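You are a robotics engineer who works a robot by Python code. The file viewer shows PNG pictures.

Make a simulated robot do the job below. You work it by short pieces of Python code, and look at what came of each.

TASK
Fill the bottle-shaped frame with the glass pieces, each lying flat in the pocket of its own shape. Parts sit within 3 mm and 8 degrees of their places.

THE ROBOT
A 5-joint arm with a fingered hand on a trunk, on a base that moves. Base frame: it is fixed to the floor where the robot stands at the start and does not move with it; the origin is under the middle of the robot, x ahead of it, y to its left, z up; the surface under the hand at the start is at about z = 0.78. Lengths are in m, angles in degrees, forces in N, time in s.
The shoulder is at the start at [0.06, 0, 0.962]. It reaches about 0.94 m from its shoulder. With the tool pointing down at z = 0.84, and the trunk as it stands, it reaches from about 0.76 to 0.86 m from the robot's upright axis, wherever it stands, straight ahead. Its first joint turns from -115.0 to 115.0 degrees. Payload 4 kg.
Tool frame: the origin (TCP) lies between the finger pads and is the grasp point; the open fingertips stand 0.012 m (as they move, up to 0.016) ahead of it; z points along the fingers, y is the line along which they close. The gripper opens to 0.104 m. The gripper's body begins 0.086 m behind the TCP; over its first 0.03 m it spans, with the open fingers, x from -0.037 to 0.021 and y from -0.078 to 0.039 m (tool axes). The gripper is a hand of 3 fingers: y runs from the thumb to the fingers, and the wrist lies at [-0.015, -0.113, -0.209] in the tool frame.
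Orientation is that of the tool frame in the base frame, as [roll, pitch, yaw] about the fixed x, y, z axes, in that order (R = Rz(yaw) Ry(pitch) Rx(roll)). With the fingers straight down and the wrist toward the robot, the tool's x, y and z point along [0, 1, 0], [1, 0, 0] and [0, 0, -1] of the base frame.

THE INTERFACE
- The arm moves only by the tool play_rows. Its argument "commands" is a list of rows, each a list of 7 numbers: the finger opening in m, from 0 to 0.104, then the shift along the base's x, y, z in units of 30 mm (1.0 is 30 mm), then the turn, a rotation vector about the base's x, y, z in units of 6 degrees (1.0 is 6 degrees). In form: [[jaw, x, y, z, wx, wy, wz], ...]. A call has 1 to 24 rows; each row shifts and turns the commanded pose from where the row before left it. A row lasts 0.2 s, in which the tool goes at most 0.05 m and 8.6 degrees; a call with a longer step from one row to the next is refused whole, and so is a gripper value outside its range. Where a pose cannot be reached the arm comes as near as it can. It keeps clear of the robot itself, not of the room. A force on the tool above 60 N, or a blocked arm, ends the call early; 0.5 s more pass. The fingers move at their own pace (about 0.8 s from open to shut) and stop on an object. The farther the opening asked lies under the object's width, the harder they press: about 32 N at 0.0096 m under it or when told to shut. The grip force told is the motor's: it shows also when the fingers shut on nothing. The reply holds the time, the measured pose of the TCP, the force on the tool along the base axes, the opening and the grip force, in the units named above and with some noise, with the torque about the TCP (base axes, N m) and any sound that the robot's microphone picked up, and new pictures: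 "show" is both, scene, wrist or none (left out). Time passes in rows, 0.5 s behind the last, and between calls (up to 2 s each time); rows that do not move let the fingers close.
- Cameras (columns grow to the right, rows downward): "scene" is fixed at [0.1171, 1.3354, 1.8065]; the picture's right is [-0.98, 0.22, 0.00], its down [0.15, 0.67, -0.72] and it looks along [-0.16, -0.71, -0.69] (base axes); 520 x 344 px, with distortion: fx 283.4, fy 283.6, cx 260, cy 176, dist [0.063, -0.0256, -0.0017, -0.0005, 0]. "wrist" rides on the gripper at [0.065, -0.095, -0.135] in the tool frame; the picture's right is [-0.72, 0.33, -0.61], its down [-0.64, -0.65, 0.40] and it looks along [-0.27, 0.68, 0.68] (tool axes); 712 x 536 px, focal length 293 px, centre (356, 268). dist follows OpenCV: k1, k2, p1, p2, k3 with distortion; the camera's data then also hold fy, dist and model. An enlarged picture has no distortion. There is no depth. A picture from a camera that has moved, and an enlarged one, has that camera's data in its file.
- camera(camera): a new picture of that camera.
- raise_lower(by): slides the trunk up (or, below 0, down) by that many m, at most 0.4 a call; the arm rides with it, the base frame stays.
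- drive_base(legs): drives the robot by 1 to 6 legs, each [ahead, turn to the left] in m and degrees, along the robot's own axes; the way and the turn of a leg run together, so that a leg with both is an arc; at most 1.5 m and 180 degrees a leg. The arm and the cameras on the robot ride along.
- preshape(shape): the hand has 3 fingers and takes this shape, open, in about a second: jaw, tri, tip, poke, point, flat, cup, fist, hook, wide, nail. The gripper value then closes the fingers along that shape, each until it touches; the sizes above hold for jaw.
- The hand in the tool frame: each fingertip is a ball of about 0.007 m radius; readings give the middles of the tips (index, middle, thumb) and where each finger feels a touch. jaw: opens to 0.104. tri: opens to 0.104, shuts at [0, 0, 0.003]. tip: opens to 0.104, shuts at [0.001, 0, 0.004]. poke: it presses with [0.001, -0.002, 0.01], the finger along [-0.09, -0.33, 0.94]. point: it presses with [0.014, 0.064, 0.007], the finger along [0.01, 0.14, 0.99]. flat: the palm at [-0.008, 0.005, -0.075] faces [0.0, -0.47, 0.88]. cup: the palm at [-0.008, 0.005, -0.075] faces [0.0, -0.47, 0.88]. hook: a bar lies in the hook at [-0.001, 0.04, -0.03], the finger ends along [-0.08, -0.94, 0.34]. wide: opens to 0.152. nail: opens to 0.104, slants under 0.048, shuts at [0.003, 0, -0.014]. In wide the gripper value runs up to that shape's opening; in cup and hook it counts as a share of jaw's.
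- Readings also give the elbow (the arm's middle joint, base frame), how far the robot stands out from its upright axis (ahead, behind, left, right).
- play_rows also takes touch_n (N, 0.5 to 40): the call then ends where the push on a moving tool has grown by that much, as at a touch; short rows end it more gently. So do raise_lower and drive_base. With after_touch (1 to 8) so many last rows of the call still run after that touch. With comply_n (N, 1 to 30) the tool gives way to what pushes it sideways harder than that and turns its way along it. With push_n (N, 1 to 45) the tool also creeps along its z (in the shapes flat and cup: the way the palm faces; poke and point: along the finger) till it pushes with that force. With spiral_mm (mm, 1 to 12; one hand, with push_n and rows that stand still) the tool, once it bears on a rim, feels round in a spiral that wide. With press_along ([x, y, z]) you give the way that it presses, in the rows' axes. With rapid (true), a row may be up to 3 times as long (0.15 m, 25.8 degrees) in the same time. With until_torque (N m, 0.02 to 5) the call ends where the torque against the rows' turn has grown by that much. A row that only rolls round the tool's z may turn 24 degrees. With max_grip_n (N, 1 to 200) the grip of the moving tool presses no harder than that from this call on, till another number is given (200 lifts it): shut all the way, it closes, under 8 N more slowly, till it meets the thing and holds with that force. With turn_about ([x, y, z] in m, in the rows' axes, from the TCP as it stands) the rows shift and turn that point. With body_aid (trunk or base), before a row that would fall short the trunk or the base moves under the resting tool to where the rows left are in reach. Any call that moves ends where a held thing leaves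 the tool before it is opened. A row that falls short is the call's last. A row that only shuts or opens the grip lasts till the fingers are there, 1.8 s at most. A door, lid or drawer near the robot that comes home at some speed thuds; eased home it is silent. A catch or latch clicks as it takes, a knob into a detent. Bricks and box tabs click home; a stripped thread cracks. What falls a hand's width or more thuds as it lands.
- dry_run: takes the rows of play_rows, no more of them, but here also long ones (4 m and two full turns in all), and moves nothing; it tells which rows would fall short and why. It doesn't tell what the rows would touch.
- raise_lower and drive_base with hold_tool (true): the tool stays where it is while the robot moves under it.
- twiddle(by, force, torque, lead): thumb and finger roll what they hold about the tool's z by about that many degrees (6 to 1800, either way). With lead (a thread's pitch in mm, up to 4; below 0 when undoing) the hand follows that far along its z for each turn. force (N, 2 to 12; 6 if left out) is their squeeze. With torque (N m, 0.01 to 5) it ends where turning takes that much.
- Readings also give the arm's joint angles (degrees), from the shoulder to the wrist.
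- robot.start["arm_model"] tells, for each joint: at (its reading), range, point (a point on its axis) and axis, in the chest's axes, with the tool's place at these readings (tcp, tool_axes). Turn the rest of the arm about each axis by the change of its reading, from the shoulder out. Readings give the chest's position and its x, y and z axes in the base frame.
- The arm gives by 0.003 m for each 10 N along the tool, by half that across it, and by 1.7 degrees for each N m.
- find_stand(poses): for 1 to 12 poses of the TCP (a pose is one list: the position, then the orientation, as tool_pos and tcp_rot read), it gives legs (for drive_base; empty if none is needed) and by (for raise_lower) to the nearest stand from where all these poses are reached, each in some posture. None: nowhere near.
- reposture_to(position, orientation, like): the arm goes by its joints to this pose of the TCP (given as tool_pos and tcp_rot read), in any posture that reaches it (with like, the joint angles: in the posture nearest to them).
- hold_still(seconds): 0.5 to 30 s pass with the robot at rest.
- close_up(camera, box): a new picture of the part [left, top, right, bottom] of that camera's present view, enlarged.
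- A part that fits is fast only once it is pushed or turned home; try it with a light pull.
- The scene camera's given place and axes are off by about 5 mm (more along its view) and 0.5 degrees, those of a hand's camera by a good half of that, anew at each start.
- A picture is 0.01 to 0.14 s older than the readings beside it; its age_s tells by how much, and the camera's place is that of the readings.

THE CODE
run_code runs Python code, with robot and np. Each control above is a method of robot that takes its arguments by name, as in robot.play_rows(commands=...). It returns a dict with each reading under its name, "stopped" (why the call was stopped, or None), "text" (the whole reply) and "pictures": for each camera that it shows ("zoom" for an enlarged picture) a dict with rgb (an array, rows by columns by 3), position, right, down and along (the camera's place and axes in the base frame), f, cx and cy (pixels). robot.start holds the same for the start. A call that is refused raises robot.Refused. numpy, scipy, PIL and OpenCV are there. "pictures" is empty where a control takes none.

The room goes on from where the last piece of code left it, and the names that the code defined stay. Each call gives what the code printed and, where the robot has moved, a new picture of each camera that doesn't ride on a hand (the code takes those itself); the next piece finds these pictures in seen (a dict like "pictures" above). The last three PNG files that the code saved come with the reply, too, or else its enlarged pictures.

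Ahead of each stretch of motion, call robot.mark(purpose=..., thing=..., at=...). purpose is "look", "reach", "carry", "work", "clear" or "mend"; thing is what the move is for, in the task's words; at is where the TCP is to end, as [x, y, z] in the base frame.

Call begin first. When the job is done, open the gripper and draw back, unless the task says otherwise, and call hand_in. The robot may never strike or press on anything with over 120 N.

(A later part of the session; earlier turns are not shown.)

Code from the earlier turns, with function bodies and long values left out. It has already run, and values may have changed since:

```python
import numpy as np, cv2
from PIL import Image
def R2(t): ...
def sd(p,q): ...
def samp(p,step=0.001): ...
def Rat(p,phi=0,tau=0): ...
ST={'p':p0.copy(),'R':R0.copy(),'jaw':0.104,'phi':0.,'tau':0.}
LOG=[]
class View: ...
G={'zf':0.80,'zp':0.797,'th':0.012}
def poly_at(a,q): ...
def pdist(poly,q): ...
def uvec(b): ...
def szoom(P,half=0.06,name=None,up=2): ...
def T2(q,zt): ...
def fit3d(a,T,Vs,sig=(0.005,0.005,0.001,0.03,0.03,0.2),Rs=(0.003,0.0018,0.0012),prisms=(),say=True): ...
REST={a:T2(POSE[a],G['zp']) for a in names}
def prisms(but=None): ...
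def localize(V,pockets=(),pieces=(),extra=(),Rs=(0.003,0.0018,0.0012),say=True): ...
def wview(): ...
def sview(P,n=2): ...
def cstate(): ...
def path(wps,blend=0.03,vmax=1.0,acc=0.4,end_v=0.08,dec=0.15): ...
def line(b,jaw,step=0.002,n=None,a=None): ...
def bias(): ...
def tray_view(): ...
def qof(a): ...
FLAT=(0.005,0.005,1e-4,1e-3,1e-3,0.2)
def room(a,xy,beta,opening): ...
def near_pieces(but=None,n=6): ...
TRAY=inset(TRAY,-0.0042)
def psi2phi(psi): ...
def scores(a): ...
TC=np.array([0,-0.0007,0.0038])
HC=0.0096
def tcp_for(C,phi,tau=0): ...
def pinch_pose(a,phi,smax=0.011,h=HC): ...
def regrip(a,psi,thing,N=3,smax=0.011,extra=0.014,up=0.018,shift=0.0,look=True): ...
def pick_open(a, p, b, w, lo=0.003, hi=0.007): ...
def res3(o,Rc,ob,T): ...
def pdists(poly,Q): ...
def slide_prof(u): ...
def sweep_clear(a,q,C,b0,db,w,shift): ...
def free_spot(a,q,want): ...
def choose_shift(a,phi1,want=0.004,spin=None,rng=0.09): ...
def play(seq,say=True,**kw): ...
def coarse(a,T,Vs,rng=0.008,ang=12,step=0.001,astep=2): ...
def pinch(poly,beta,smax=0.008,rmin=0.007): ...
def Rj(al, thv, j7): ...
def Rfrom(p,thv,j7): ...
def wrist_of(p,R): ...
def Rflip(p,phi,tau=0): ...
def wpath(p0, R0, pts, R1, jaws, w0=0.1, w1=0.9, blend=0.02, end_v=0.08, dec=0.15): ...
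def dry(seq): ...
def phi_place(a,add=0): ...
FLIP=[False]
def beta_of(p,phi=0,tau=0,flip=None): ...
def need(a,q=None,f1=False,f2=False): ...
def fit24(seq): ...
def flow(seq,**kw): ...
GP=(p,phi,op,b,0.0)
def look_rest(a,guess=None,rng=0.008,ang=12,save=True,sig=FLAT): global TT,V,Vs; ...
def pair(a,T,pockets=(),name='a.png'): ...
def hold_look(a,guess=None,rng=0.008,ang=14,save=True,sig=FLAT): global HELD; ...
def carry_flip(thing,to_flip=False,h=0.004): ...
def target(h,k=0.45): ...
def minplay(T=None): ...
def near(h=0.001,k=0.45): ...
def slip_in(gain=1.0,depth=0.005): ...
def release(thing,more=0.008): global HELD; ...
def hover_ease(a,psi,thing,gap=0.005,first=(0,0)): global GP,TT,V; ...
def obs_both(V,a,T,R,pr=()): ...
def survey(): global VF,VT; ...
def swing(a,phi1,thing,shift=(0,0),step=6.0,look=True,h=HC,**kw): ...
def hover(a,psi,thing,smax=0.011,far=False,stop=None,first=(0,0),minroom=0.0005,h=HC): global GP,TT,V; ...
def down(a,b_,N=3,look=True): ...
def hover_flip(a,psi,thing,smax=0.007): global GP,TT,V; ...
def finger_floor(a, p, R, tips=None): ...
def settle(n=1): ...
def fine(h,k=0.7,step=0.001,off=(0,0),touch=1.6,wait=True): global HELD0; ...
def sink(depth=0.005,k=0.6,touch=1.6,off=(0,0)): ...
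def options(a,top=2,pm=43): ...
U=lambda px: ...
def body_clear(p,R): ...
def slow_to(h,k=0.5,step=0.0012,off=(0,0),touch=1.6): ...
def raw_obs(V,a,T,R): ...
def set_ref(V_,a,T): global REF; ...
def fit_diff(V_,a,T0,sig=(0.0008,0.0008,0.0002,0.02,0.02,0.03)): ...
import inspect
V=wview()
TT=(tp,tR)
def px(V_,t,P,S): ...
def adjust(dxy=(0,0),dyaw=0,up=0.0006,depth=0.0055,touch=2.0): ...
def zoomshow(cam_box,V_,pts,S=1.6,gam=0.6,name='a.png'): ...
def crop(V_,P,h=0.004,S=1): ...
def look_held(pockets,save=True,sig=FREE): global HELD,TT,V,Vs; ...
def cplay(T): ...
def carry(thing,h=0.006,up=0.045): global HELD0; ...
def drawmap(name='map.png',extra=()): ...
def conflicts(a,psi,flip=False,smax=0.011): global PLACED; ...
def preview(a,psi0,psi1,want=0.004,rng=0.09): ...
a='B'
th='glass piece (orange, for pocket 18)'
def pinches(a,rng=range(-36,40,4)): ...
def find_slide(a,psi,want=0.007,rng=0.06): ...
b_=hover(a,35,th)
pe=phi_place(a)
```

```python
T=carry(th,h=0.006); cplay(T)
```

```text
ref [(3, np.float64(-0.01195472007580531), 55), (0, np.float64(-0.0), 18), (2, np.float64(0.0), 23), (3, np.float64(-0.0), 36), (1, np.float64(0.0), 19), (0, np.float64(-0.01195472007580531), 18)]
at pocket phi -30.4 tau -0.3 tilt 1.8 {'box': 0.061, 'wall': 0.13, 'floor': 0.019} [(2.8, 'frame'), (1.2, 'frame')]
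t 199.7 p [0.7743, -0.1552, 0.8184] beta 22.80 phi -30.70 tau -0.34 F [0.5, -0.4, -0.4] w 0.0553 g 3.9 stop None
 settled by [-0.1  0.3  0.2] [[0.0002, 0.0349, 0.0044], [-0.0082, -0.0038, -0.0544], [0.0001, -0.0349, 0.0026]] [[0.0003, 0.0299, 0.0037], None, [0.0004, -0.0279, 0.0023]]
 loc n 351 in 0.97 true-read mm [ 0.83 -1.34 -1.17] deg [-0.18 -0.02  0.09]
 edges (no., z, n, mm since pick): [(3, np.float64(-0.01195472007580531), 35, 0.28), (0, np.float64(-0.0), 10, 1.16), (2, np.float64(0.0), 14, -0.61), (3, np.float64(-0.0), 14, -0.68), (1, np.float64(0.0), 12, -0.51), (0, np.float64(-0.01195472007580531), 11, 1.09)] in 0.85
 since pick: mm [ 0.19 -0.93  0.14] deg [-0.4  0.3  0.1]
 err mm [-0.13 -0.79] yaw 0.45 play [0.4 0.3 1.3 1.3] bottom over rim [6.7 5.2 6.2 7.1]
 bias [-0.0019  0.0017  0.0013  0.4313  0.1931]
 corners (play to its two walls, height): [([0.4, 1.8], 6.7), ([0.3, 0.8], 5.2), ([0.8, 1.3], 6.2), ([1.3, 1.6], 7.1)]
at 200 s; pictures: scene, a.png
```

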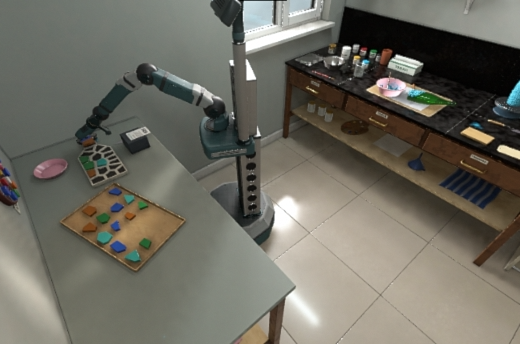

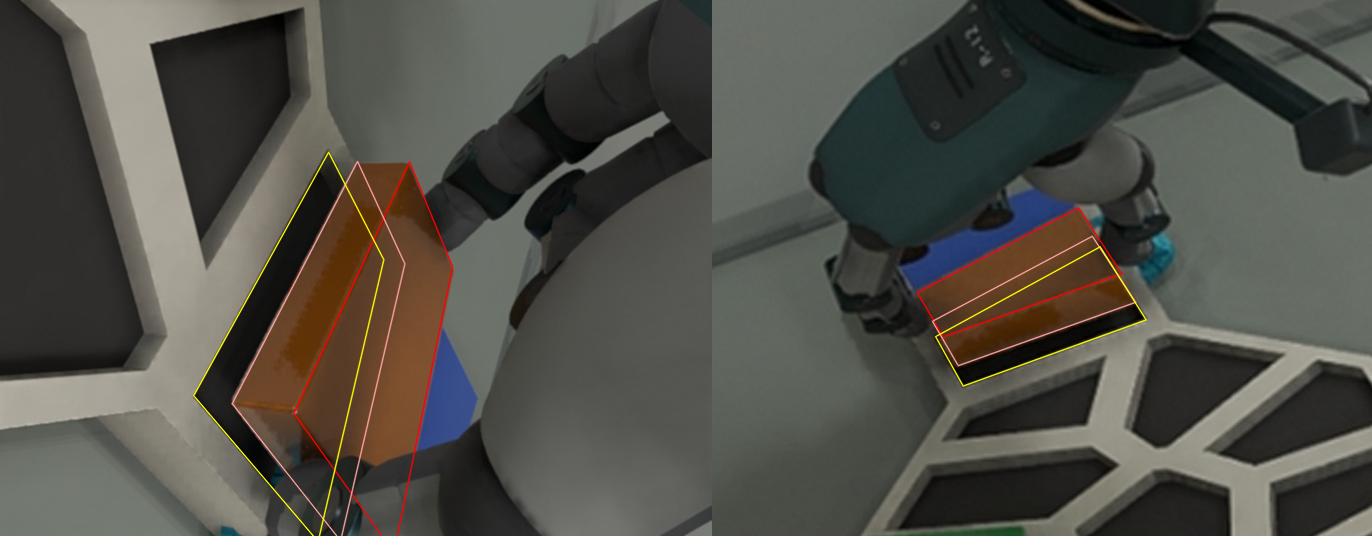

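```python
T=slow_to(0.0008,k=0.9,touch=2.5); cplay(T)
```

```text
t 201.6 p [0.7736, -0.1539, 0.8146] beta 22.80 phi -30.70 tau -0.34 F [-0.3, 0.8, -0.9] w 0.0553 g 4.3 stop None
 settled by [ 0.   0.  -0.1] [[0.0002, 0.0349, 0.0044], [-0.0082, -0.0038, -0.0544], [0.0001, -0.0349, 0.0026]] [[0.0006, 0.0297, 0.0039], None, [-0.0007, -0.0278, 0.003]]
 loc n 352 in 0.95 true-read mm [ 0.63 -1.51 -0.91] deg [-0.14 -0.05  0.1 ]
 edges (no., z, n, mm since pick): [(3, np.float64(-0.01195472007580531), 35, 0.33), (0, np.float64(-0.0), 11, 1.14), (2, np.float64(0.0), 14, -0.66), (3, np.float64(-0.0), 23, 0.81), (1, np.float64(0.0), 12, -0.45), (0, np.float64(-0.01195472007580531), 11, 1.01)] in 0.86
 since pick: mm [-0.07 -0.2   1.02] deg [-0.8 -0.4  0.1]
 err mm [ 0.11 -0.36] yaw 0.71 play [0.7 0.3 0.9 1. ] bottom over rim [1.8 0.9 2.1 2.6]
 bias [-0.0009  0.0016  0.0007  0.4031  0.2421] fingers may sink [(3.9, 'frame'), (2.9, 'frame')]
 corners (play to its two walls, height): [([0.7, 1.7], 1.8), ([0.3, 1.4], 0.9), ([0.9, 1.0], 2.1), ([1.0, 1.3], 2.6)]
at 202 s; pictures: scene, a.png
```

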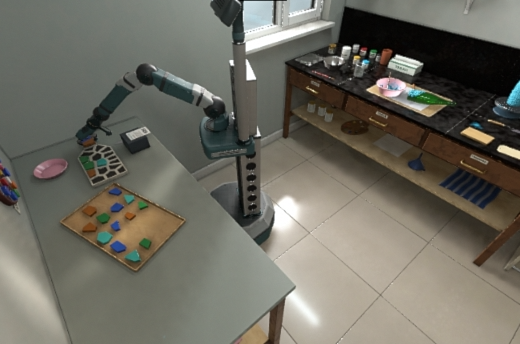

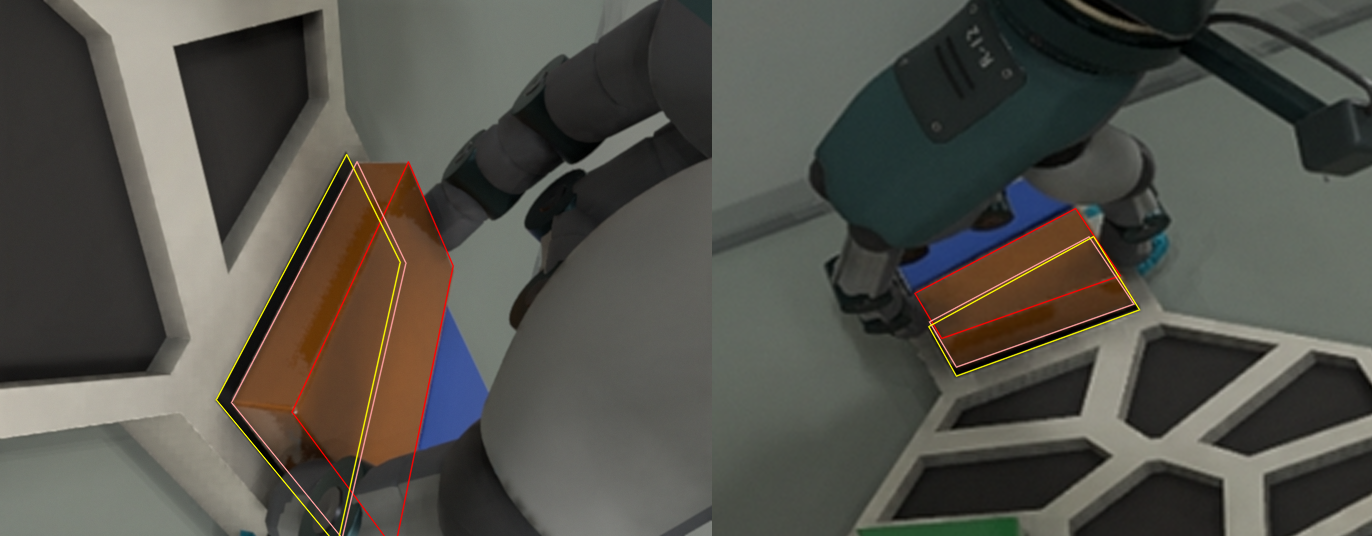

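```python
T=adjust((0.0,0.0004),-0.3,up=-0.0003,depth=0.004,touch=2.5); cplay(T)
```

```text
step [0.000e+00 3.000e-04 2.000e-04 3.799e-01 0.000e+00]
t 204.1 p [0.7742, -0.1531, 0.8107] beta 22.35 phi -30.40 tau -0.60 F [0.0, 0.1, -0.8] w 0.0557 g 4.2 stop None
[[0.0003, 0.0302, 0.0039], None, [-0.0002, -0.0289, 0.0035]]
 settled by [0.  0.  0.1] [[0.0002, 0.0349, 0.0044], [-0.0074, -0.0025, -0.0543], [-0.0011, -0.0349, 0.0027]] [[0.0, 0.0297, 0.0033], None, [0.0004, -0.029, 0.0028]]
 loc n 338 in 0.93 true-read mm [ 0.4  -1.94 -1.07] deg [ 0.03 -0.02  0.16]
 edges (no., z, n, mm since pick): [(0, np.float64(-0.0), 11, 1.39), (2, np.float64(0.0), 14, -0.62), (3, np.float64(-0.0), 23, 0.16), (1, np.float64(0.0), 12, -0.47)] in 0.93
 since pick: mm [ 0.1  -0.86  0.29] deg [-1.   0.3 -0.5]
 err mm [-0.41  0.41] yaw 0.93 play [ 0.5  1.1  1.  -0.1] bottom over rim [-1.2 -3.1 -1.4 -0.2]
 bias [-1.200e-03  1.600e-03  5.000e-04  3.180e-01  5.363e-01] fingers may sink [(0.2, 'frame'), (-0.6, 'frame')]
 corners (play to its two walls, height): [([0.5, 0.8], -1.2), ([1.1, 1.4], -3.1), ([1.0, 2.1], -1.4), ([-0.1, 1.5], -0.2)]
at 205 s; pictures: scene, a.png
```

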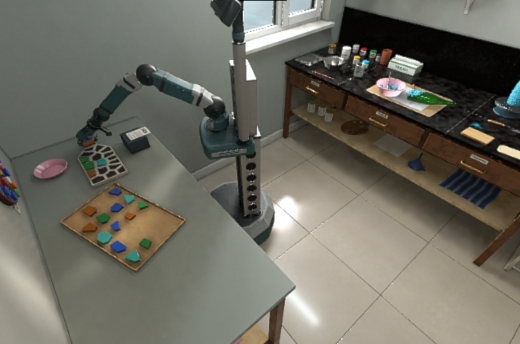

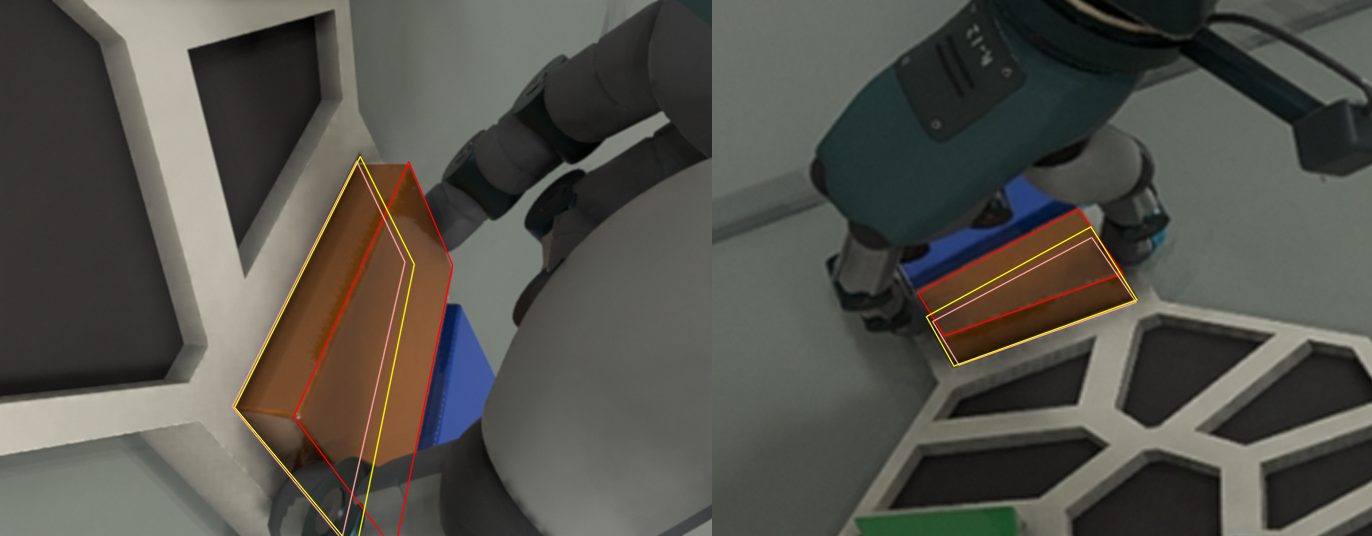

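```python
release(th,more=0.007)
```

```text
t 205.7 p [0.7742, -0.1533, 0.8111] beta 22.35 phi -30.40 tau -0.60 F [1.3, 0.1, -1.1] w 0.0655 g 0.0 stop None
None
 loc n 331 in 0.93 true-read mm [ 0.37 -1.92 -1.  ] deg [ 0.01 -0.03  0.14]
 seat B None d mm [-0.7  0.6] yaw 0.2 top over rim [7.5 8.4 8.5 7.9] (172, 0.93, [33, 57, 17, 53])
 seat B 90 d mm [-0.6  0.4] yaw 0.1 top over rim [8.7 7.9 8.8 9.3] (119, 0.95, [38, 49, 0, 26])
at 206 s; pictures: scene, a.png
```

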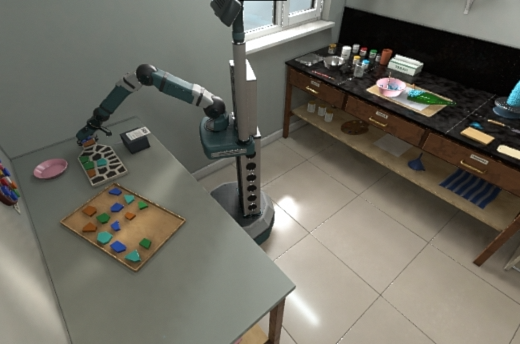

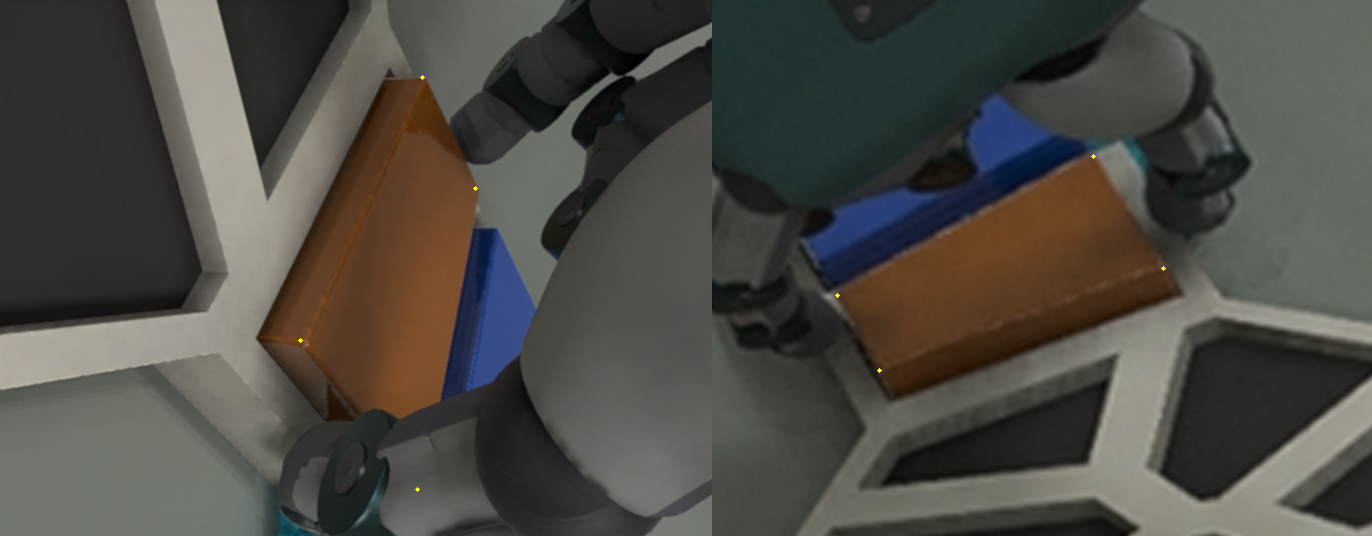

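```python
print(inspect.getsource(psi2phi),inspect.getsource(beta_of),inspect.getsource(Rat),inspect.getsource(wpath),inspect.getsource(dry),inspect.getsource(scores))
survey()
def ptable(a,flip=False,rng=range(-42,44,6)):
    fl=FLIP[0]; FLIP[0]=flip
    try:
        for ps in rng:
            p,b,w,ang,s,C=pinch_pose(a,psi2phi(ps)); rm=pinch(poly_at(a,qof(a)),b,0.011)[3]
            print(ps,'ang %.0f s %.0f corner %.0f w %.0f'%(ang,s*1000,rm*1000,w*1000),room(a,p[:2],b,w))
    finally: FLIP[0]=fl
print(qof('P'),need('P'),need('P',f1=True)); ptable('P'); ptable('P',True)
for ps in range(-30,40,6): print(conflicts('P',ps))
Image.fromarray(np.zeros((8,8,3),np.uint8)).save('a.png')
```

```text
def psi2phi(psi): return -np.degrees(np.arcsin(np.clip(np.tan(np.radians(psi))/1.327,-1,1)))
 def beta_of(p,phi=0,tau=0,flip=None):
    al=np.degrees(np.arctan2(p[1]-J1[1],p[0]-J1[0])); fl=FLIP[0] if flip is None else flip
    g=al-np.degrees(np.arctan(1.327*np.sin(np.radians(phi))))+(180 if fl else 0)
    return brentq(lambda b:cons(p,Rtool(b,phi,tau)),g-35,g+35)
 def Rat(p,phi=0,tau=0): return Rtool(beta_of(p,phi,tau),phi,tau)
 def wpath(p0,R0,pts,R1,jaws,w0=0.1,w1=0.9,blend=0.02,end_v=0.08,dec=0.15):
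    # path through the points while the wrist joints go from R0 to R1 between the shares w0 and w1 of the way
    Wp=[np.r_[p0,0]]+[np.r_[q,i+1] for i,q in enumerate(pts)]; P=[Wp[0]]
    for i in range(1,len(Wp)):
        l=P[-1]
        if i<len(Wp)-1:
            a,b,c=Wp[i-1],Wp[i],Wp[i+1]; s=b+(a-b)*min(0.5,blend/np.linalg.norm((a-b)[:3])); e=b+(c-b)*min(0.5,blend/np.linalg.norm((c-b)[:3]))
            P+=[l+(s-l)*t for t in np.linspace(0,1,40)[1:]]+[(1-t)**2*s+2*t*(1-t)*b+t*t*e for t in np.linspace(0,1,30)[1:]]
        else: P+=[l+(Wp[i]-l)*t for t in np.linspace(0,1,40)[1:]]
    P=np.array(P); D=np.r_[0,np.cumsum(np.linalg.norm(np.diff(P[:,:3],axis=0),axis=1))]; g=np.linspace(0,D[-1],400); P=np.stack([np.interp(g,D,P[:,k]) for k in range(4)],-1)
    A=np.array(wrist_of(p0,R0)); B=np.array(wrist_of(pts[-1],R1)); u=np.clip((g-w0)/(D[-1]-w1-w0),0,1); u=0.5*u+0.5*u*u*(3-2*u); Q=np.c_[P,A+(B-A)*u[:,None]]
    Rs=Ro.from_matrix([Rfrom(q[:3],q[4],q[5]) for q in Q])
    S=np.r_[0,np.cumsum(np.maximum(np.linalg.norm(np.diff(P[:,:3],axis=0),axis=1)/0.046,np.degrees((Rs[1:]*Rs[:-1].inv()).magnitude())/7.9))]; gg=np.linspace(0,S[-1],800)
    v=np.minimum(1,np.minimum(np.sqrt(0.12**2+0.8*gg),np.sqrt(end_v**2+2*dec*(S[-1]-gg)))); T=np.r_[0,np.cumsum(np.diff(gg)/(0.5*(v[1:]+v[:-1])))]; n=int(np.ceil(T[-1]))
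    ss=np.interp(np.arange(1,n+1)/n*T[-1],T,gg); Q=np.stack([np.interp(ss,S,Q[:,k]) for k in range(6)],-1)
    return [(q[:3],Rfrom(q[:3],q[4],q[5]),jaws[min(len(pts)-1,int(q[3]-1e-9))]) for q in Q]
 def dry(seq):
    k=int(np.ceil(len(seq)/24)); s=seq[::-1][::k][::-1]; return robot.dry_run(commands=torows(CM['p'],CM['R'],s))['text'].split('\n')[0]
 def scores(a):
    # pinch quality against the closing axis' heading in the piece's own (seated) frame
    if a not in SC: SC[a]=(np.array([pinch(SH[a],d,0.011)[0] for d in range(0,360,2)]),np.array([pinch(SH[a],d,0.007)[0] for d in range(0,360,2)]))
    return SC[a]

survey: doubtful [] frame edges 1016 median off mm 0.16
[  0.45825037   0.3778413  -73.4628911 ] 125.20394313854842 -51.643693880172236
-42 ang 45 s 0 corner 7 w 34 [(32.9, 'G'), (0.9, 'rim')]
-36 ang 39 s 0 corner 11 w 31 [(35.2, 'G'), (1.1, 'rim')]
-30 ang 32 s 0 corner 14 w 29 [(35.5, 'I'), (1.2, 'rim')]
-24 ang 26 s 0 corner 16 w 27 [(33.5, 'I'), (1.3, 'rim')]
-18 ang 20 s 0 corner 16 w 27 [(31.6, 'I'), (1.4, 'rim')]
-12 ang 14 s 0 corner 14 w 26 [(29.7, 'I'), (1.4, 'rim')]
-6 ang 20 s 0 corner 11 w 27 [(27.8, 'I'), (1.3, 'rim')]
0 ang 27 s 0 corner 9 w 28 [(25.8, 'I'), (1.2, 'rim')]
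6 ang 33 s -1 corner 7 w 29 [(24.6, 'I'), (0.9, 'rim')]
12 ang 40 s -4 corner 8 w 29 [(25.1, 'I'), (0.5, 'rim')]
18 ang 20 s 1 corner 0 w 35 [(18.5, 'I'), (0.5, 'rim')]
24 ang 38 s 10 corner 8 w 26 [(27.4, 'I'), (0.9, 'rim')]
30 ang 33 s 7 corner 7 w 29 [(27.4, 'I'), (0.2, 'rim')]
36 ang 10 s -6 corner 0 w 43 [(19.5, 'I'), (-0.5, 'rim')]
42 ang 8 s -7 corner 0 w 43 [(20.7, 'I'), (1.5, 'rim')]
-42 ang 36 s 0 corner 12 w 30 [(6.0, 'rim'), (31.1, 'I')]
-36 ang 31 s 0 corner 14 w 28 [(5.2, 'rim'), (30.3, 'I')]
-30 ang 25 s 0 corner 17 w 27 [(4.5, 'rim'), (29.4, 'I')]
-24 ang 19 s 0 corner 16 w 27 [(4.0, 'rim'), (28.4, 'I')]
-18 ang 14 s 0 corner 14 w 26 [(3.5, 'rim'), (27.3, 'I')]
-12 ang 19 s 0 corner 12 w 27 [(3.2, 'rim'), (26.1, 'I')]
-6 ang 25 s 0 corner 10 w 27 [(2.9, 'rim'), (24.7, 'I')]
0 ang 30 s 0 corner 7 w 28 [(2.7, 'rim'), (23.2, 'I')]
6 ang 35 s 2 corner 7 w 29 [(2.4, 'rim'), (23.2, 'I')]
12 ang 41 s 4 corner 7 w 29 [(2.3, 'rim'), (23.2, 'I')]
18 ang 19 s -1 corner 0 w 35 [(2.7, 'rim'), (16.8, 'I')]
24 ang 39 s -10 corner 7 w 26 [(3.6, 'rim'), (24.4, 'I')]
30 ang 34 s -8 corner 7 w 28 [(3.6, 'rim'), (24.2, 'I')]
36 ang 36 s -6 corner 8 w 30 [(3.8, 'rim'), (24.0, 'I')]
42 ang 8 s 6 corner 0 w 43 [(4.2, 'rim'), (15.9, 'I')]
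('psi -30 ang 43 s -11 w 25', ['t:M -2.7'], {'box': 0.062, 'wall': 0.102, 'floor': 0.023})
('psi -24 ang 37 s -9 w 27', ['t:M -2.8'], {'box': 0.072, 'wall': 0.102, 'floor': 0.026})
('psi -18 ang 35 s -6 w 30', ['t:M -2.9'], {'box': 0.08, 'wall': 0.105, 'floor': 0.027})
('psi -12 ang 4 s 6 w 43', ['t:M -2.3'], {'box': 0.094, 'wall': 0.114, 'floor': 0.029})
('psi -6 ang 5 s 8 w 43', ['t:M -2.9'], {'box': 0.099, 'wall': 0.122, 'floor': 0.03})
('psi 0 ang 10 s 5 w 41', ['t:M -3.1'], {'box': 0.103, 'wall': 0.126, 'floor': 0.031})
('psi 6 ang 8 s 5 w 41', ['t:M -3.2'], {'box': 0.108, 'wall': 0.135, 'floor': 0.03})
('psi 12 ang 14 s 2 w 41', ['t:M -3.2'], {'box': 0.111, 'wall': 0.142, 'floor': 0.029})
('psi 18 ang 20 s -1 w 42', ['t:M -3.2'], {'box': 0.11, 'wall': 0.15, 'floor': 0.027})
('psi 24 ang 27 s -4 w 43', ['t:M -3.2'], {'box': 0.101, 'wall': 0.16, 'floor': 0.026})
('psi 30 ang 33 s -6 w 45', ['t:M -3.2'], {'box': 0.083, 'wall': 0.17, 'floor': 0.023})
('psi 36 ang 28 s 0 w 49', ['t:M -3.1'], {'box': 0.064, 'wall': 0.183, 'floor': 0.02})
at 206 s; pictures: a.png
```

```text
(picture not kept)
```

```python
print(TRAY,G)
z=szoom(np.r_[qof('P')[:2],0.79],0.03); S=2.6
im=cv2.resize(z['rgb'],None,fx=S,fy=S,interpolation=cv2.INTER_CUBIC); Vz=View([z],'scene')
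for zz,c in ((G['floor'],(255,255,0)),(G['floor']+0.01,(255,0,0))):
    P=samp(TRAY,0.005); 
    for u in px(Vz,z,np.c_[P,np.full(len(P),zz)],S): cv2.circle(im,(int(round(u[0])),int(round(u[1]))),2,c,-1)
Image.fromarray(im).save('a.png')
# rim profile as seen by the wrist camera at the pick of L
print([ (l['time_s'],l['tool_pos'],l['force'],l['stopped']) for l in LOG if l.get('stopped')][:30])
```

```text
[[0.45261875 0.71471312]
 [0.26872166 0.512623  ]
 [0.59990239 0.20025373]
 [0.7857577  0.39790937]] {'zf': np.float64(0.7993918712834164), 'zp': np.float64(0.7983089481601071), 'th': np.float64(0.01195472007580531), 'floor': np.float64(0.7863542280843018), 'zs': np.float64(0.8064918712834164)}
[(12.9, [0.4392, 0.4845, 0.7967], [-0.2, -0.2, 0.7], "stopped in row 14: the force on the tool changed by as much as was asked; the commanded pose now lies on the row's line, as far along as the tool got"), (22.0, [0.6786, 0.0341, 0.8115], [0.4, -0.5, 0.2], "stopped in row 9: the force on the tool changed by as much as was asked; the commanded pose now lies on the row's line, as far along as the tool got"), (43.1, [0.7136, 0.1135, 0.8103], [1.0, -0.1, 0.7], "stopped in row 7: the force on the tool changed by as much as was asked; the commanded pose now lies on the row's line, as far along as the tool got"), (75.4, [0.423, 0.5069, 0.8], [-0.5, 0.1, -0.2], 'stopped in row 5: the held thing left the tool; the commanded pose is now the measured one'), (104.3, [0.7671, -0.0059, 0.8135], [0.4, -0.6, 0.8], "stopped in row 9: the force on the tool changed by as much as was asked; the commanded pose now lies on the row's line, as far along as the tool got"), (106.4, [0.7683, -0.0079, 0.8117], [0.0, 1.0, 1.3], "stopped in row 8: the force on the tool changed by as much as was asked; the commanded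 pose now lies on the row's line, as far along as the tool got"), (162.6, [0.7956, -0.2038, 0.8116], [0.3, -0.1, -0.1], "stopped in row 9: the force on the tool changed by as much as was asked; the commanded pose now lies on the row's line, as far along as the tool got"), (164.7, [0.7963, -0.2029, 0.812], [0.5, -0.5, 0.3], "stopped in row 6: the force on the tool changed by as much as was asked; the commanded pose now lies on the row's line, as far along as the tool got"), (167.1, [0.7972, -0.204, 0.8115], [0.5, 1.9, 0.0], "stopped in row 6: the force on the tool changed by as much as was asked; the commanded pose now lies on the row's line, as far along as the tool got"), (169.7, [0.7959, -0.206, 0.8111], [0.2, 1.7, 1.3], "stopped in row 6: the force on the tool changed by as much as was asked; the commanded pose now lies on the row's line, as far along as the tool got")]
at 206 s; pictures: a.png
```

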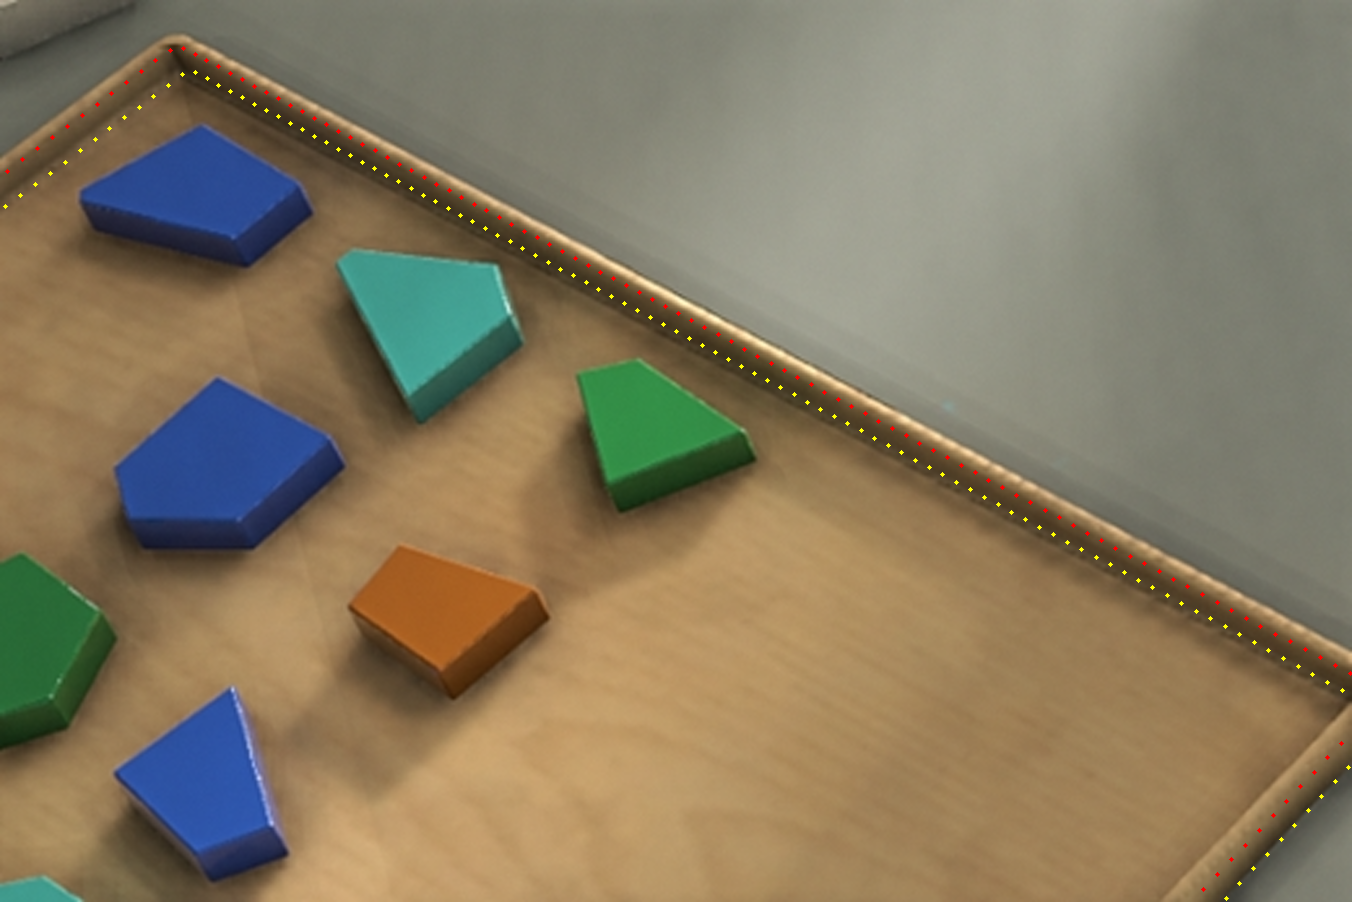

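```python
def thumb_gap(a,p=None,R=None):
    p,R=TT if p is None else (p,R); t=(p+R@np.array(ST['r']['fingertips'][2]))[:2]; i=(p+R@np.array(ST['r']['fingertips'][0]))[:2]; P=poly_at(a,qof(a))
    return pdist(P,t),-sd(TRAY,t[None])[0],pdist(P,i)
def hover_tight(a,psi,thing,gt=0.001,gi=0.005,smax=0.011):
    global GP,V,TT
    phi=psi2phi(psi); p,b,w,ang,s,C=pinch_pose(a,phi,smax); op=round(w+gt+gi,4); p=p+np.r_[(gi-gt)/2*uvec(b),0]; print(a,'phi %.1f w %.4f ang %.0f s %.3f'%(phi,w,ang,s),room(a,p[:2],b,op))
    GP=(p,phi,op,b,0.0); robot.mark(purpose='reach',thing=thing,at=[float(v) for v in p]); c0=cstate(); z=p[2]+0.0135
    flow(path([(c0[0],c0[1],c0[2]+0.045,c0[3],c0[4],ST['jaw']),(*p[:2],z+0.035,phi,0,op),(*p[:2],z,phi,0,op)],blend=[0.025,0.03],end_v=0.05,dec=0.12)); settle()
    V=wview(); TT=localize(V,pieces=near_pieces()); b_=bias(); print(' bias',b_.round(4))
    T,info=fit3d(a,REST[a],[V,sview(TT[0])],sig=FLAT,Rs=(0.002,0.0012),prisms=prisms(a)); print(' piece moved',((T[0]-REST[a][0])*1000).round(1)); REST[a]=T
    print(' thumb centre to piece, to rim, index centre to piece',(np.array(thumb_gap(a))*1000).round(1)); return b_
a='P'; th='glass piece (green, for pocket 16)'
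b_=hover_tight(a,-21,th); Vs=sview(TT[0]); pair(a,REST[a])
```

```text
P phi 16.8 w 0.0269 ang 23 s 0.000 [(28.6, 'I'), (0.5, 'rim')]
t 210.2 p [0.4621, 0.3774, 0.8149] beta 19.20 phi 16.70 tau 0.00 F [0.1, -0.4, 0.1] w 0.0337 g 0.1 stop None
 settled by [ 0.  -0.1  0.1] [[-0.0001, 0.023, 0.0049], [-0.0091, -0.0045, -0.0468], [0.0, -0.0236, 0.003]] None
 loc n 244 in 0.97 true-read mm [-0.01 -0.07 -0.88] deg [ 0.04 -0.07  0.1 ]
 bias [-0.0011  0.0004 -0.001   0.1037  0.082 ]
 fit P p [0.4582 0.378  0.7983] yaw -73.11 tilt x -0.01 y -0.01 (140, 0.95, [41, 35, 9, 48])
 piece moved [-0.   0.2  0. ]
 thumb centre to piece, to rim, index centre to piece [ 6.9 13.6 13.1]
at 211 s; pictures: scene, a.png
```

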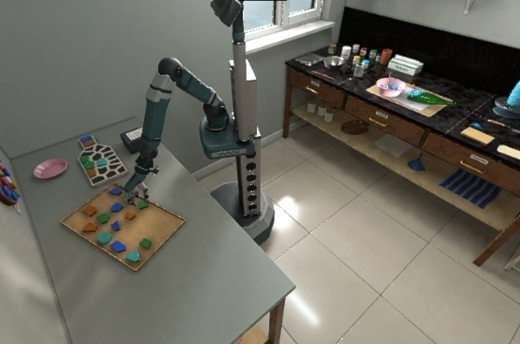

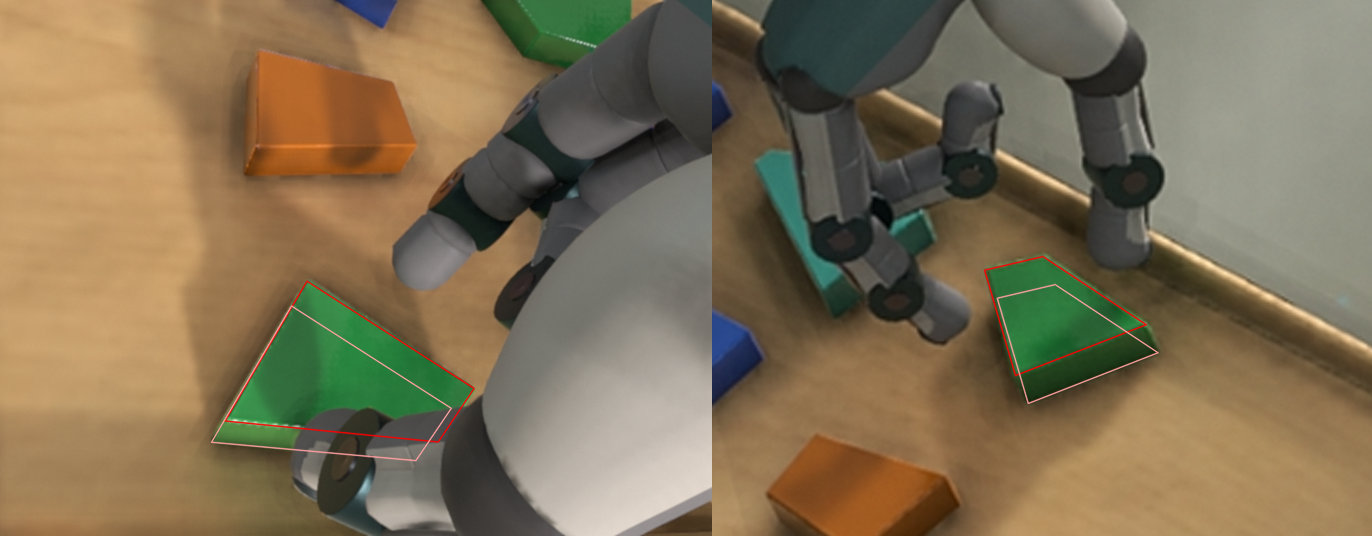

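```python
bb=b_.copy(); bb[:2]/=0.6; down(a,bb,N=3); pe=psi2phi(42.5); d,cl=choose_shift(a,pe,spin=0.02); print(pe)
```

```text
t 211.8 p [0.4607, 0.3767, 0.8001] beta 19.17 phi 16.80 tau -0.10 F [0.0, -0.3, -0.2] w 0.0337 g 0.1 stop None
t 212.7 p [0.4607, 0.3766, 0.8002] beta 19.17 phi 16.80 tau -0.10 F [-0.2, -0.9, 1.3] w 0.025 g 2.9 stop None
[[0.0, 0.0199, 0.0045], [-0.0081, -0.0038, -0.0488], [-0.0006, -0.02, 0.0028]] [[0.0017, 0.0133, 0.0032], None, [0.0024, -0.0143, 0.0044]]
 loc n 155 in 0.99 true-read mm [ 0.48  1.6  -0.51] deg [0.04 0.04 0.09]
 fit P p [0.4592 0.3787 0.7984] yaw -75.32 tilt x -0.00 y -0.00 (130, 0.88, [42, 24, 5, 44])
  score 0.70
 in hand mm [ 0.7 -1.7  1.5] tips over floor [9.1, 10.5] need 127.1 bias [-0.0012 -0.0002 -0.0007 -0.0357  0.074 ]
 slide mm [-25.  75.] clear 0.0079 margin 0.0027
-43.671950108965945
at 213 s; pictures: scene, a.png
```

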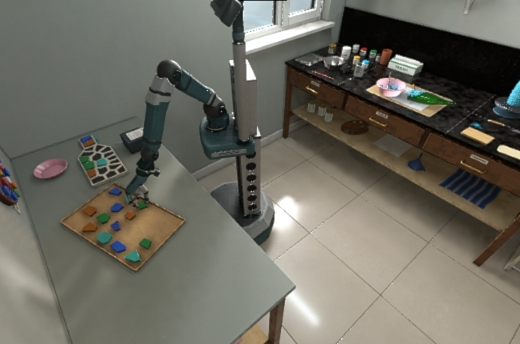

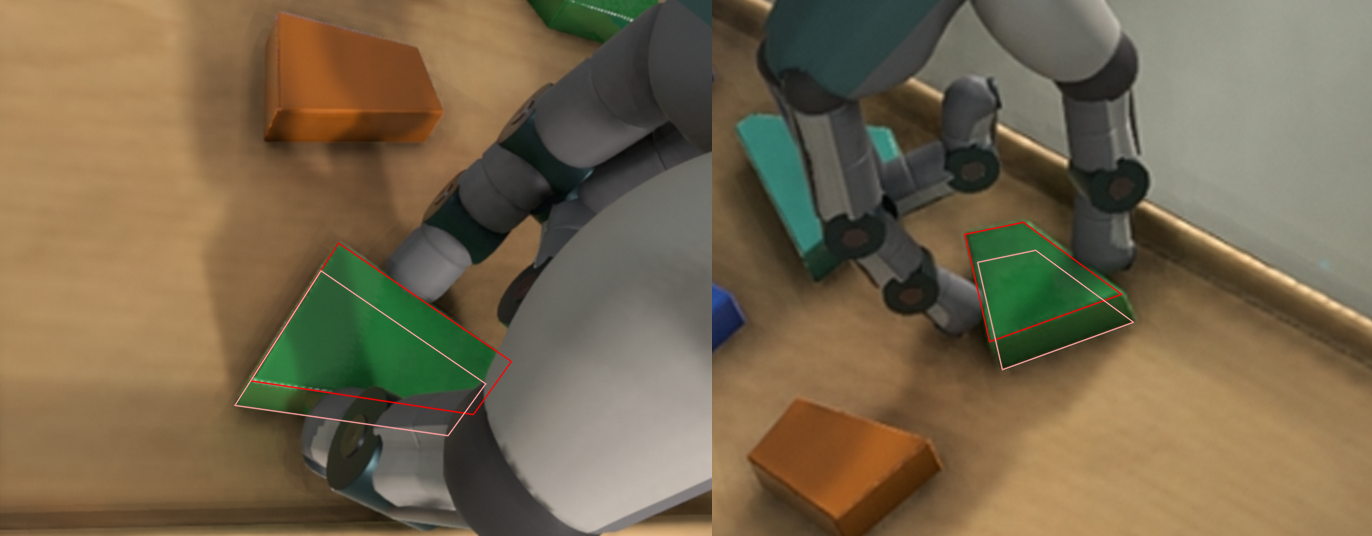

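```python
def plan_shift(a,phi1,psi2,psi3,slip=0,want=0.004,wantroom=0.008,rng=0.09):
    tp,tR=TT; C=(tp+tR@TC)[:2]; q=qof(a); b0=beta_of(tp,ST['phi']); w=ST['r']['width']+0.002; keep=REST[a]
    g=np.arange(-rng,rng+1e-6,0.005); D=np.stack(np.meshgrid(g,g),-1).reshape(-1,2); D=D[np.argsort(np.linalg.norm(D,axis=1))]; best=(-9,None,None)
    try:
        for d in D:
            if sd(TRAY,(C+d)[None])[0]>-0.025: continue
            db=beta_of([*(C+d),0.8],phi1)-b0; s1=sweep_clear(a,q,C,b0,db,w,d)-want
            if s1<best[0]: continue
            q2=np.r_[C+d+R2(np.radians(db+slip))@(q[:2]-C),q[2]+db+slip]; REST[a]=T2(q2,G['zp'])
            p,b,w2,ang,s,C2=pinch_pose(a,psi2phi(psi2)); rm=room(a,p[:2],b,w2); s2=min(rm[0][0],rm[1][0])/1000-wantroom
            if s2<best[0]: continue
            s3=sweep_clear(a,q2,C2[:2],b,beta_of(C2,psi2phi(psi3))-b,w2,np.zeros(2))-want
            m=min(s1,s2,s3)
            if m>best[0]: best=(m,d,(round(s1+want,4),rm,round(s3+want,4),'next ang %.0f'%ang,'need then %.0f'%need(a,q2)))
            if best[0]>=0: break
    finally: REST[a]=keep
    print(' slide mm',(best[1]*1000).round(),best[2]); return best[1]
d=plan_shift(a,pe,-42,25,slip=-6)
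```

```text
slide mm [10.  5.] (np.float64(0.0056), [(20.8, 'G'), (13.1, 'rim')], np.float64(0.0055), 'next ang 20', 'need then 64')
at 213 s; pictures: none, as the robot has not moved
```

```python
C=(TT[0]+TT[1]@TC)+np.r_[d,0]
for ph in (-43.7,-40,-35,35,40,43):
    P=tcp_for(C,ph); print(ph,body_clear(P,Rat(P,ph)),body_clear(P+[0,0,G['zs']-G['zp']],Rat(P,ph)))
```

```text
-43.7 {'box': 0.348, 'wall': 0.688, 'floor': 0.002} {'box': 0.349, 'wall': 0.688, 'floor': 0.01}
-40 {'box': 0.349, 'wall': 0.689, 'floor': 0.004} {'box': 0.351, 'wall': 0.689, 'floor': 0.012}
-35 {'box': 0.352, 'wall': 0.689, 'floor': 0.006} {'box': 0.353, 'wall': 0.689, 'floor': 0.014}
35 {'box': 0.3, 'wall': 0.639, 'floor': 0.006} {'box': 0.301, 'wall': 0.639, 'floor': 0.014}
40 {'box': 0.295, 'wall': 0.637, 'floor': 0.004} {'box': 0.296, 'wall': 0.637, 'floor': 0.012}
43 {'box': 0.293, 'wall': 0.636, 'floor': 0.002} {'box': 0.294, 'wall': 0.636, 'floor': 0.011}
at 213 s; pictures: none, as the robot has not moved
```

```python
swing(a,pe,th,d); pinches('P',range(-43,-30,3))
```

```text
t 216.8 p [0.4657, 0.384, 0.7986] beta 88.09 phi -44.10 tau -0.50 F [-0.2, 0.1, 1.1] w 0.023 g 3.1 stop None
[[0.0003, 0.0192, 0.0039], [-0.0096, -0.0037, -0.053], [0.0004, -0.0195, 0.0039]] [[0.0002, 0.0143, 0.0036], None, [0.001, -0.0119, 0.002]]
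 expect [ 0.4701  0.383  -6.3993]
 loc n 123 in 0.96 true-read mm [-0.46  0.01 -0.56] deg [-0.03  0.06  0.1 ]
 fit P p [0.4645 0.3831 0.7982] yaw -17.36 tilt x 0.56 y -0.32 (62, 1.0, [15, 19, 7, 21])
  score 0.28
 in hand mm [ 0.4 -0.9 -0.6] tips over floor [8.8, 8.4] need 69.1 bias [ 0.0011  0.0006 -0.      0.3739  0.469 ]
-43 ang 24 s -3 corner 8 w 43 [(23.1, 'G'), (7.4, 'rim')] ['t:M -3.2']
-40 ang 27 s -4 corner 7 w 43 [(23.5, 'G'), (5.6, 'rim')] ['t:M -3.2']
-37 ang 30 s -6 corner 7 w 44 [(23.5, 'G'), (2.6, 'rim')] ['t:M -3.2']
-34 ang 33 s -6 corner 6 w 46 [(24.3, 'G'), (1.4, 'rim')] ['t:M -3.1']
-31 ang 25 s 0 corner 0 w 48 [(18.5, 'I'), (5.8, 'rim')] ['t:M -3.1']
at 217 s; pictures: scene, a.png
```

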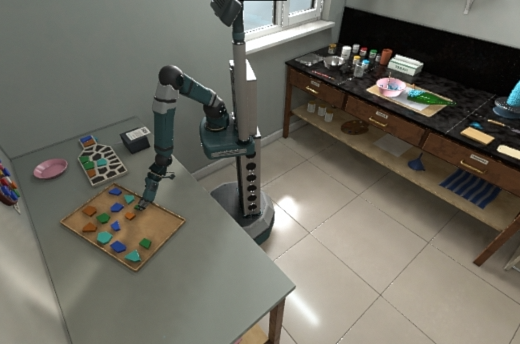

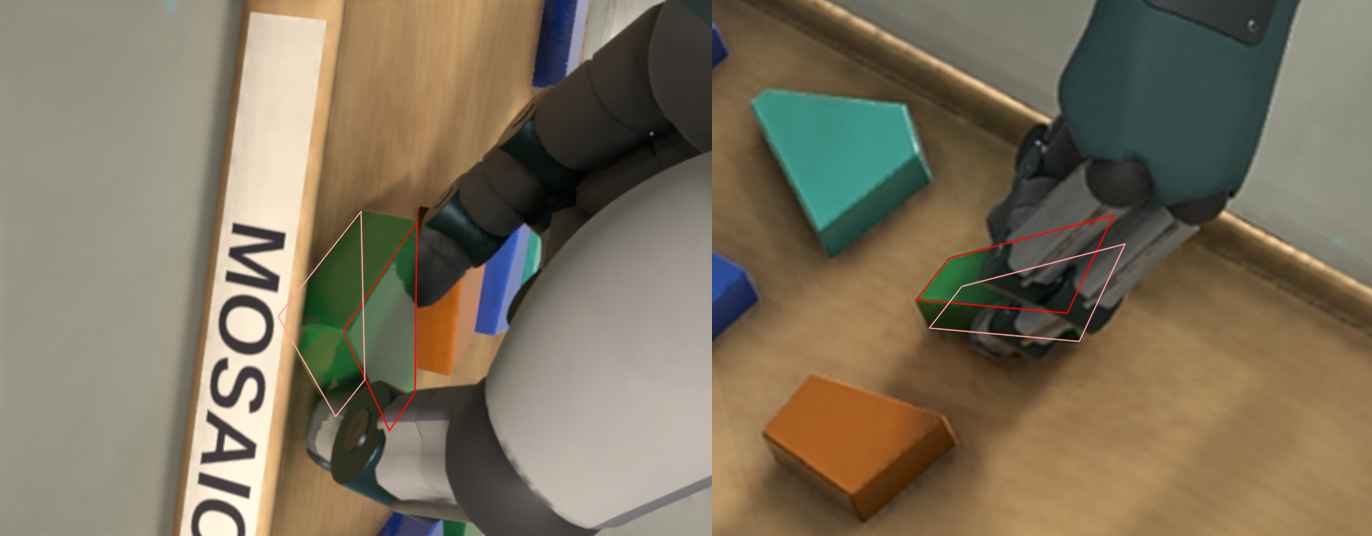

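```python
def hover(a,psi,thing,smax=0.011,far=False,first=(0,0),minroom=0.0005,h=HC):
    global GP,V,TT,Vs
    phi=psi2phi(psi); p,b,w,ang,s,C=pinch_pose(a,phi,smax,h); op,sh,slack,rm=pick_open(a,p,b,w); p=p+np.r_[sh*uvec(b),0]
    print(a,'pinch phi %.1f w %.4f ang %.0f s %.3f open %.4f slack %.4f'%(phi,w,ang,s,op,slack),rm)
    assert slack>=minroom,'no room'
    robot.mark(purpose='reach',thing=thing,at=[float(v) for v in p])
    c0=cstate(); seq=[]; o0=ST['jaw']; z=p[2]+0.0165
    if o0==0: o0=round(ST['r']['width']+0.009,4); seq=line(c0,o0,n=1)
    if far: wp=[(c0[0]+first[0],c0[1]+first[1],c0[2]+0.045,c0[3],c0[4],o0),(*p[:2],z+0.035,phi,0,op),(*p[:2],z,phi,0,op)]; bl=[0.025,0.03]
    else: wp=[(*c0[:2],max(z+0.004,c0[2]+0.001),c0[3],c0[4],o0),(*p[:2],z+0.004,phi,0,op),(*p[:2],z,phi,0,op)]; bl=[0.007,0.004]
    flow(seq+path(wp,blend=bl,vmax=1.0,end_v=0.07,dec=0.15))
    V=wview(); TT=localize(V,pieces=near_pieces(a)); b_=bias(); print(' bias',b_.round(4)); Vs=sview(TT[0]); q0=qof(a)
    T,info=fit3d(a,T2(q0,G['zp']),[V,Vs],sig=FLAT,Rs=(0.003,0.002,0.0012),prisms=prisms(a)); pair(a,T)
    assert info is not None and info[0]*info[1]>25 and np.linalg.norm(T[0]-REST[a][0])<0.004,'piece not where expected'
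    REST[a]=T; p,b,w,ang,s,C=pinch_pose(a,phi,smax,h); p=p+np.r_[sh*uvec(b),0]; GP=(p,phi,op,b,sh); print(' now ang %.0f s %.3f w %.4f need %.1f'%(ang,s,w,need(a)),'moved',((qof(a)-q0)*[1e3,1e3,1]).round(1))
    return b_
b_=hover(a,-43,th)
```

```text
P pinch phi 44.6 w 0.0425 ang 24 s -0.003 open 0.0532 slack 0.0037 [(23.1, 'G'), (7.4, 'rim')]
t 222.7 p [0.4694, 0.3763, 0.8147] beta -4.45 phi 44.50 tau 0.36 F [-0.4, 0.0, -0.2] w 0.0524 g 0.1 stop None
 loc n 265 in 0.87 true-read mm [0.75 0.15 0.86] deg [-0.01 -0.22  0.01]
 bias [-0.0015  0.0008 -0.0004  0.1399 -0.1407]
 fit P p [0.4646 0.3837 0.7984] yaw -17.61 tilt x -0.00 y -0.00 (118, 0.92, [20, 23, 14, 52])
 now ang 24 s -0.003 w 0.0426 need 69.4 moved [ 0.1  0.5 -0.2]
at 223 s; pictures: scene, a.png
```

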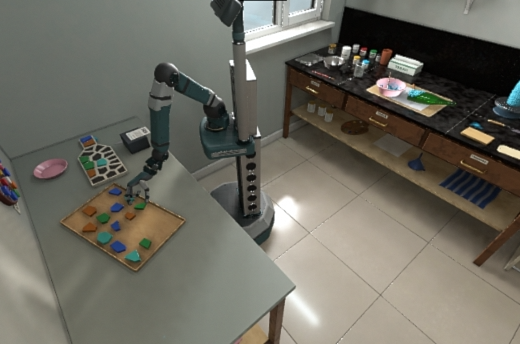

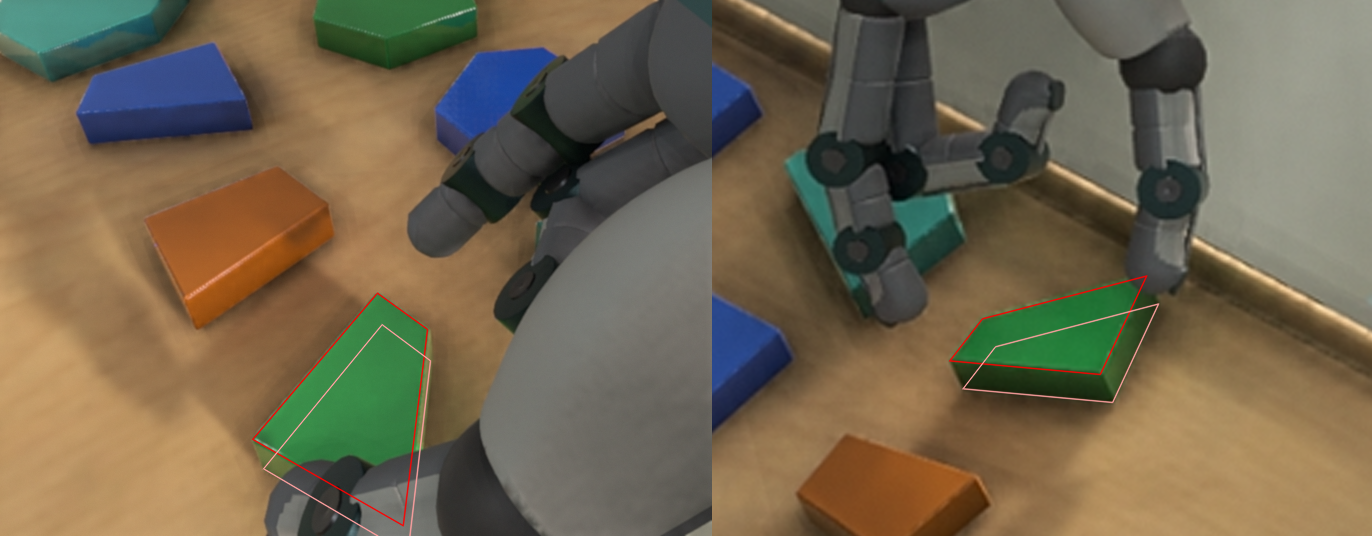

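```python
down(a,b_,N=3); pe=phi_place(a); print(pe); d,cl=choose_shift(a,pe)
```

```text
t 223.9 p [0.4665, 0.3768, 0.7982] beta -4.22 phi 44.60 tau 0.28 F [-0.7, 0.0, -0.3] w 0.0524 g 0.1 stop None
t 225.2 p [0.4648, 0.377, 0.7983] beta -4.06 phi 44.60 tau 0.14 F [0.6, 0.6, -1.0] w 0.0408 g 2.5 stop None
[[0.001, 0.0262, 0.0035], [-0.0084, -0.004, -0.0493], [-0.0003, -0.0284, 0.0033]] [[0.0021, 0.0211, 0.0047], None, [-0.0007, -0.0226, 0.0026]]
 loc n 251 in 0.94 true-read mm [2.91 0.57 0.35] deg [-0.09 -0.16 -0.06]
 fit P p [0.4638 0.3838 0.7985] yaw -15.45 tilt x 0.00 y -0.01 (118, 0.78, [10, 24, 14, 44])
  score 0.54
 in hand mm [ 4.1 -4.3  4.3] tips over floor [10.5, 9.7] need 67.3 bias [-0.0015  0.0007 -0.0002  0.1193  0.0252]
-16.052924930071182
 slide mm [5. 5.] clear 0.0066 margin 0.0026
at 225 s; pictures: scene, a.png
```

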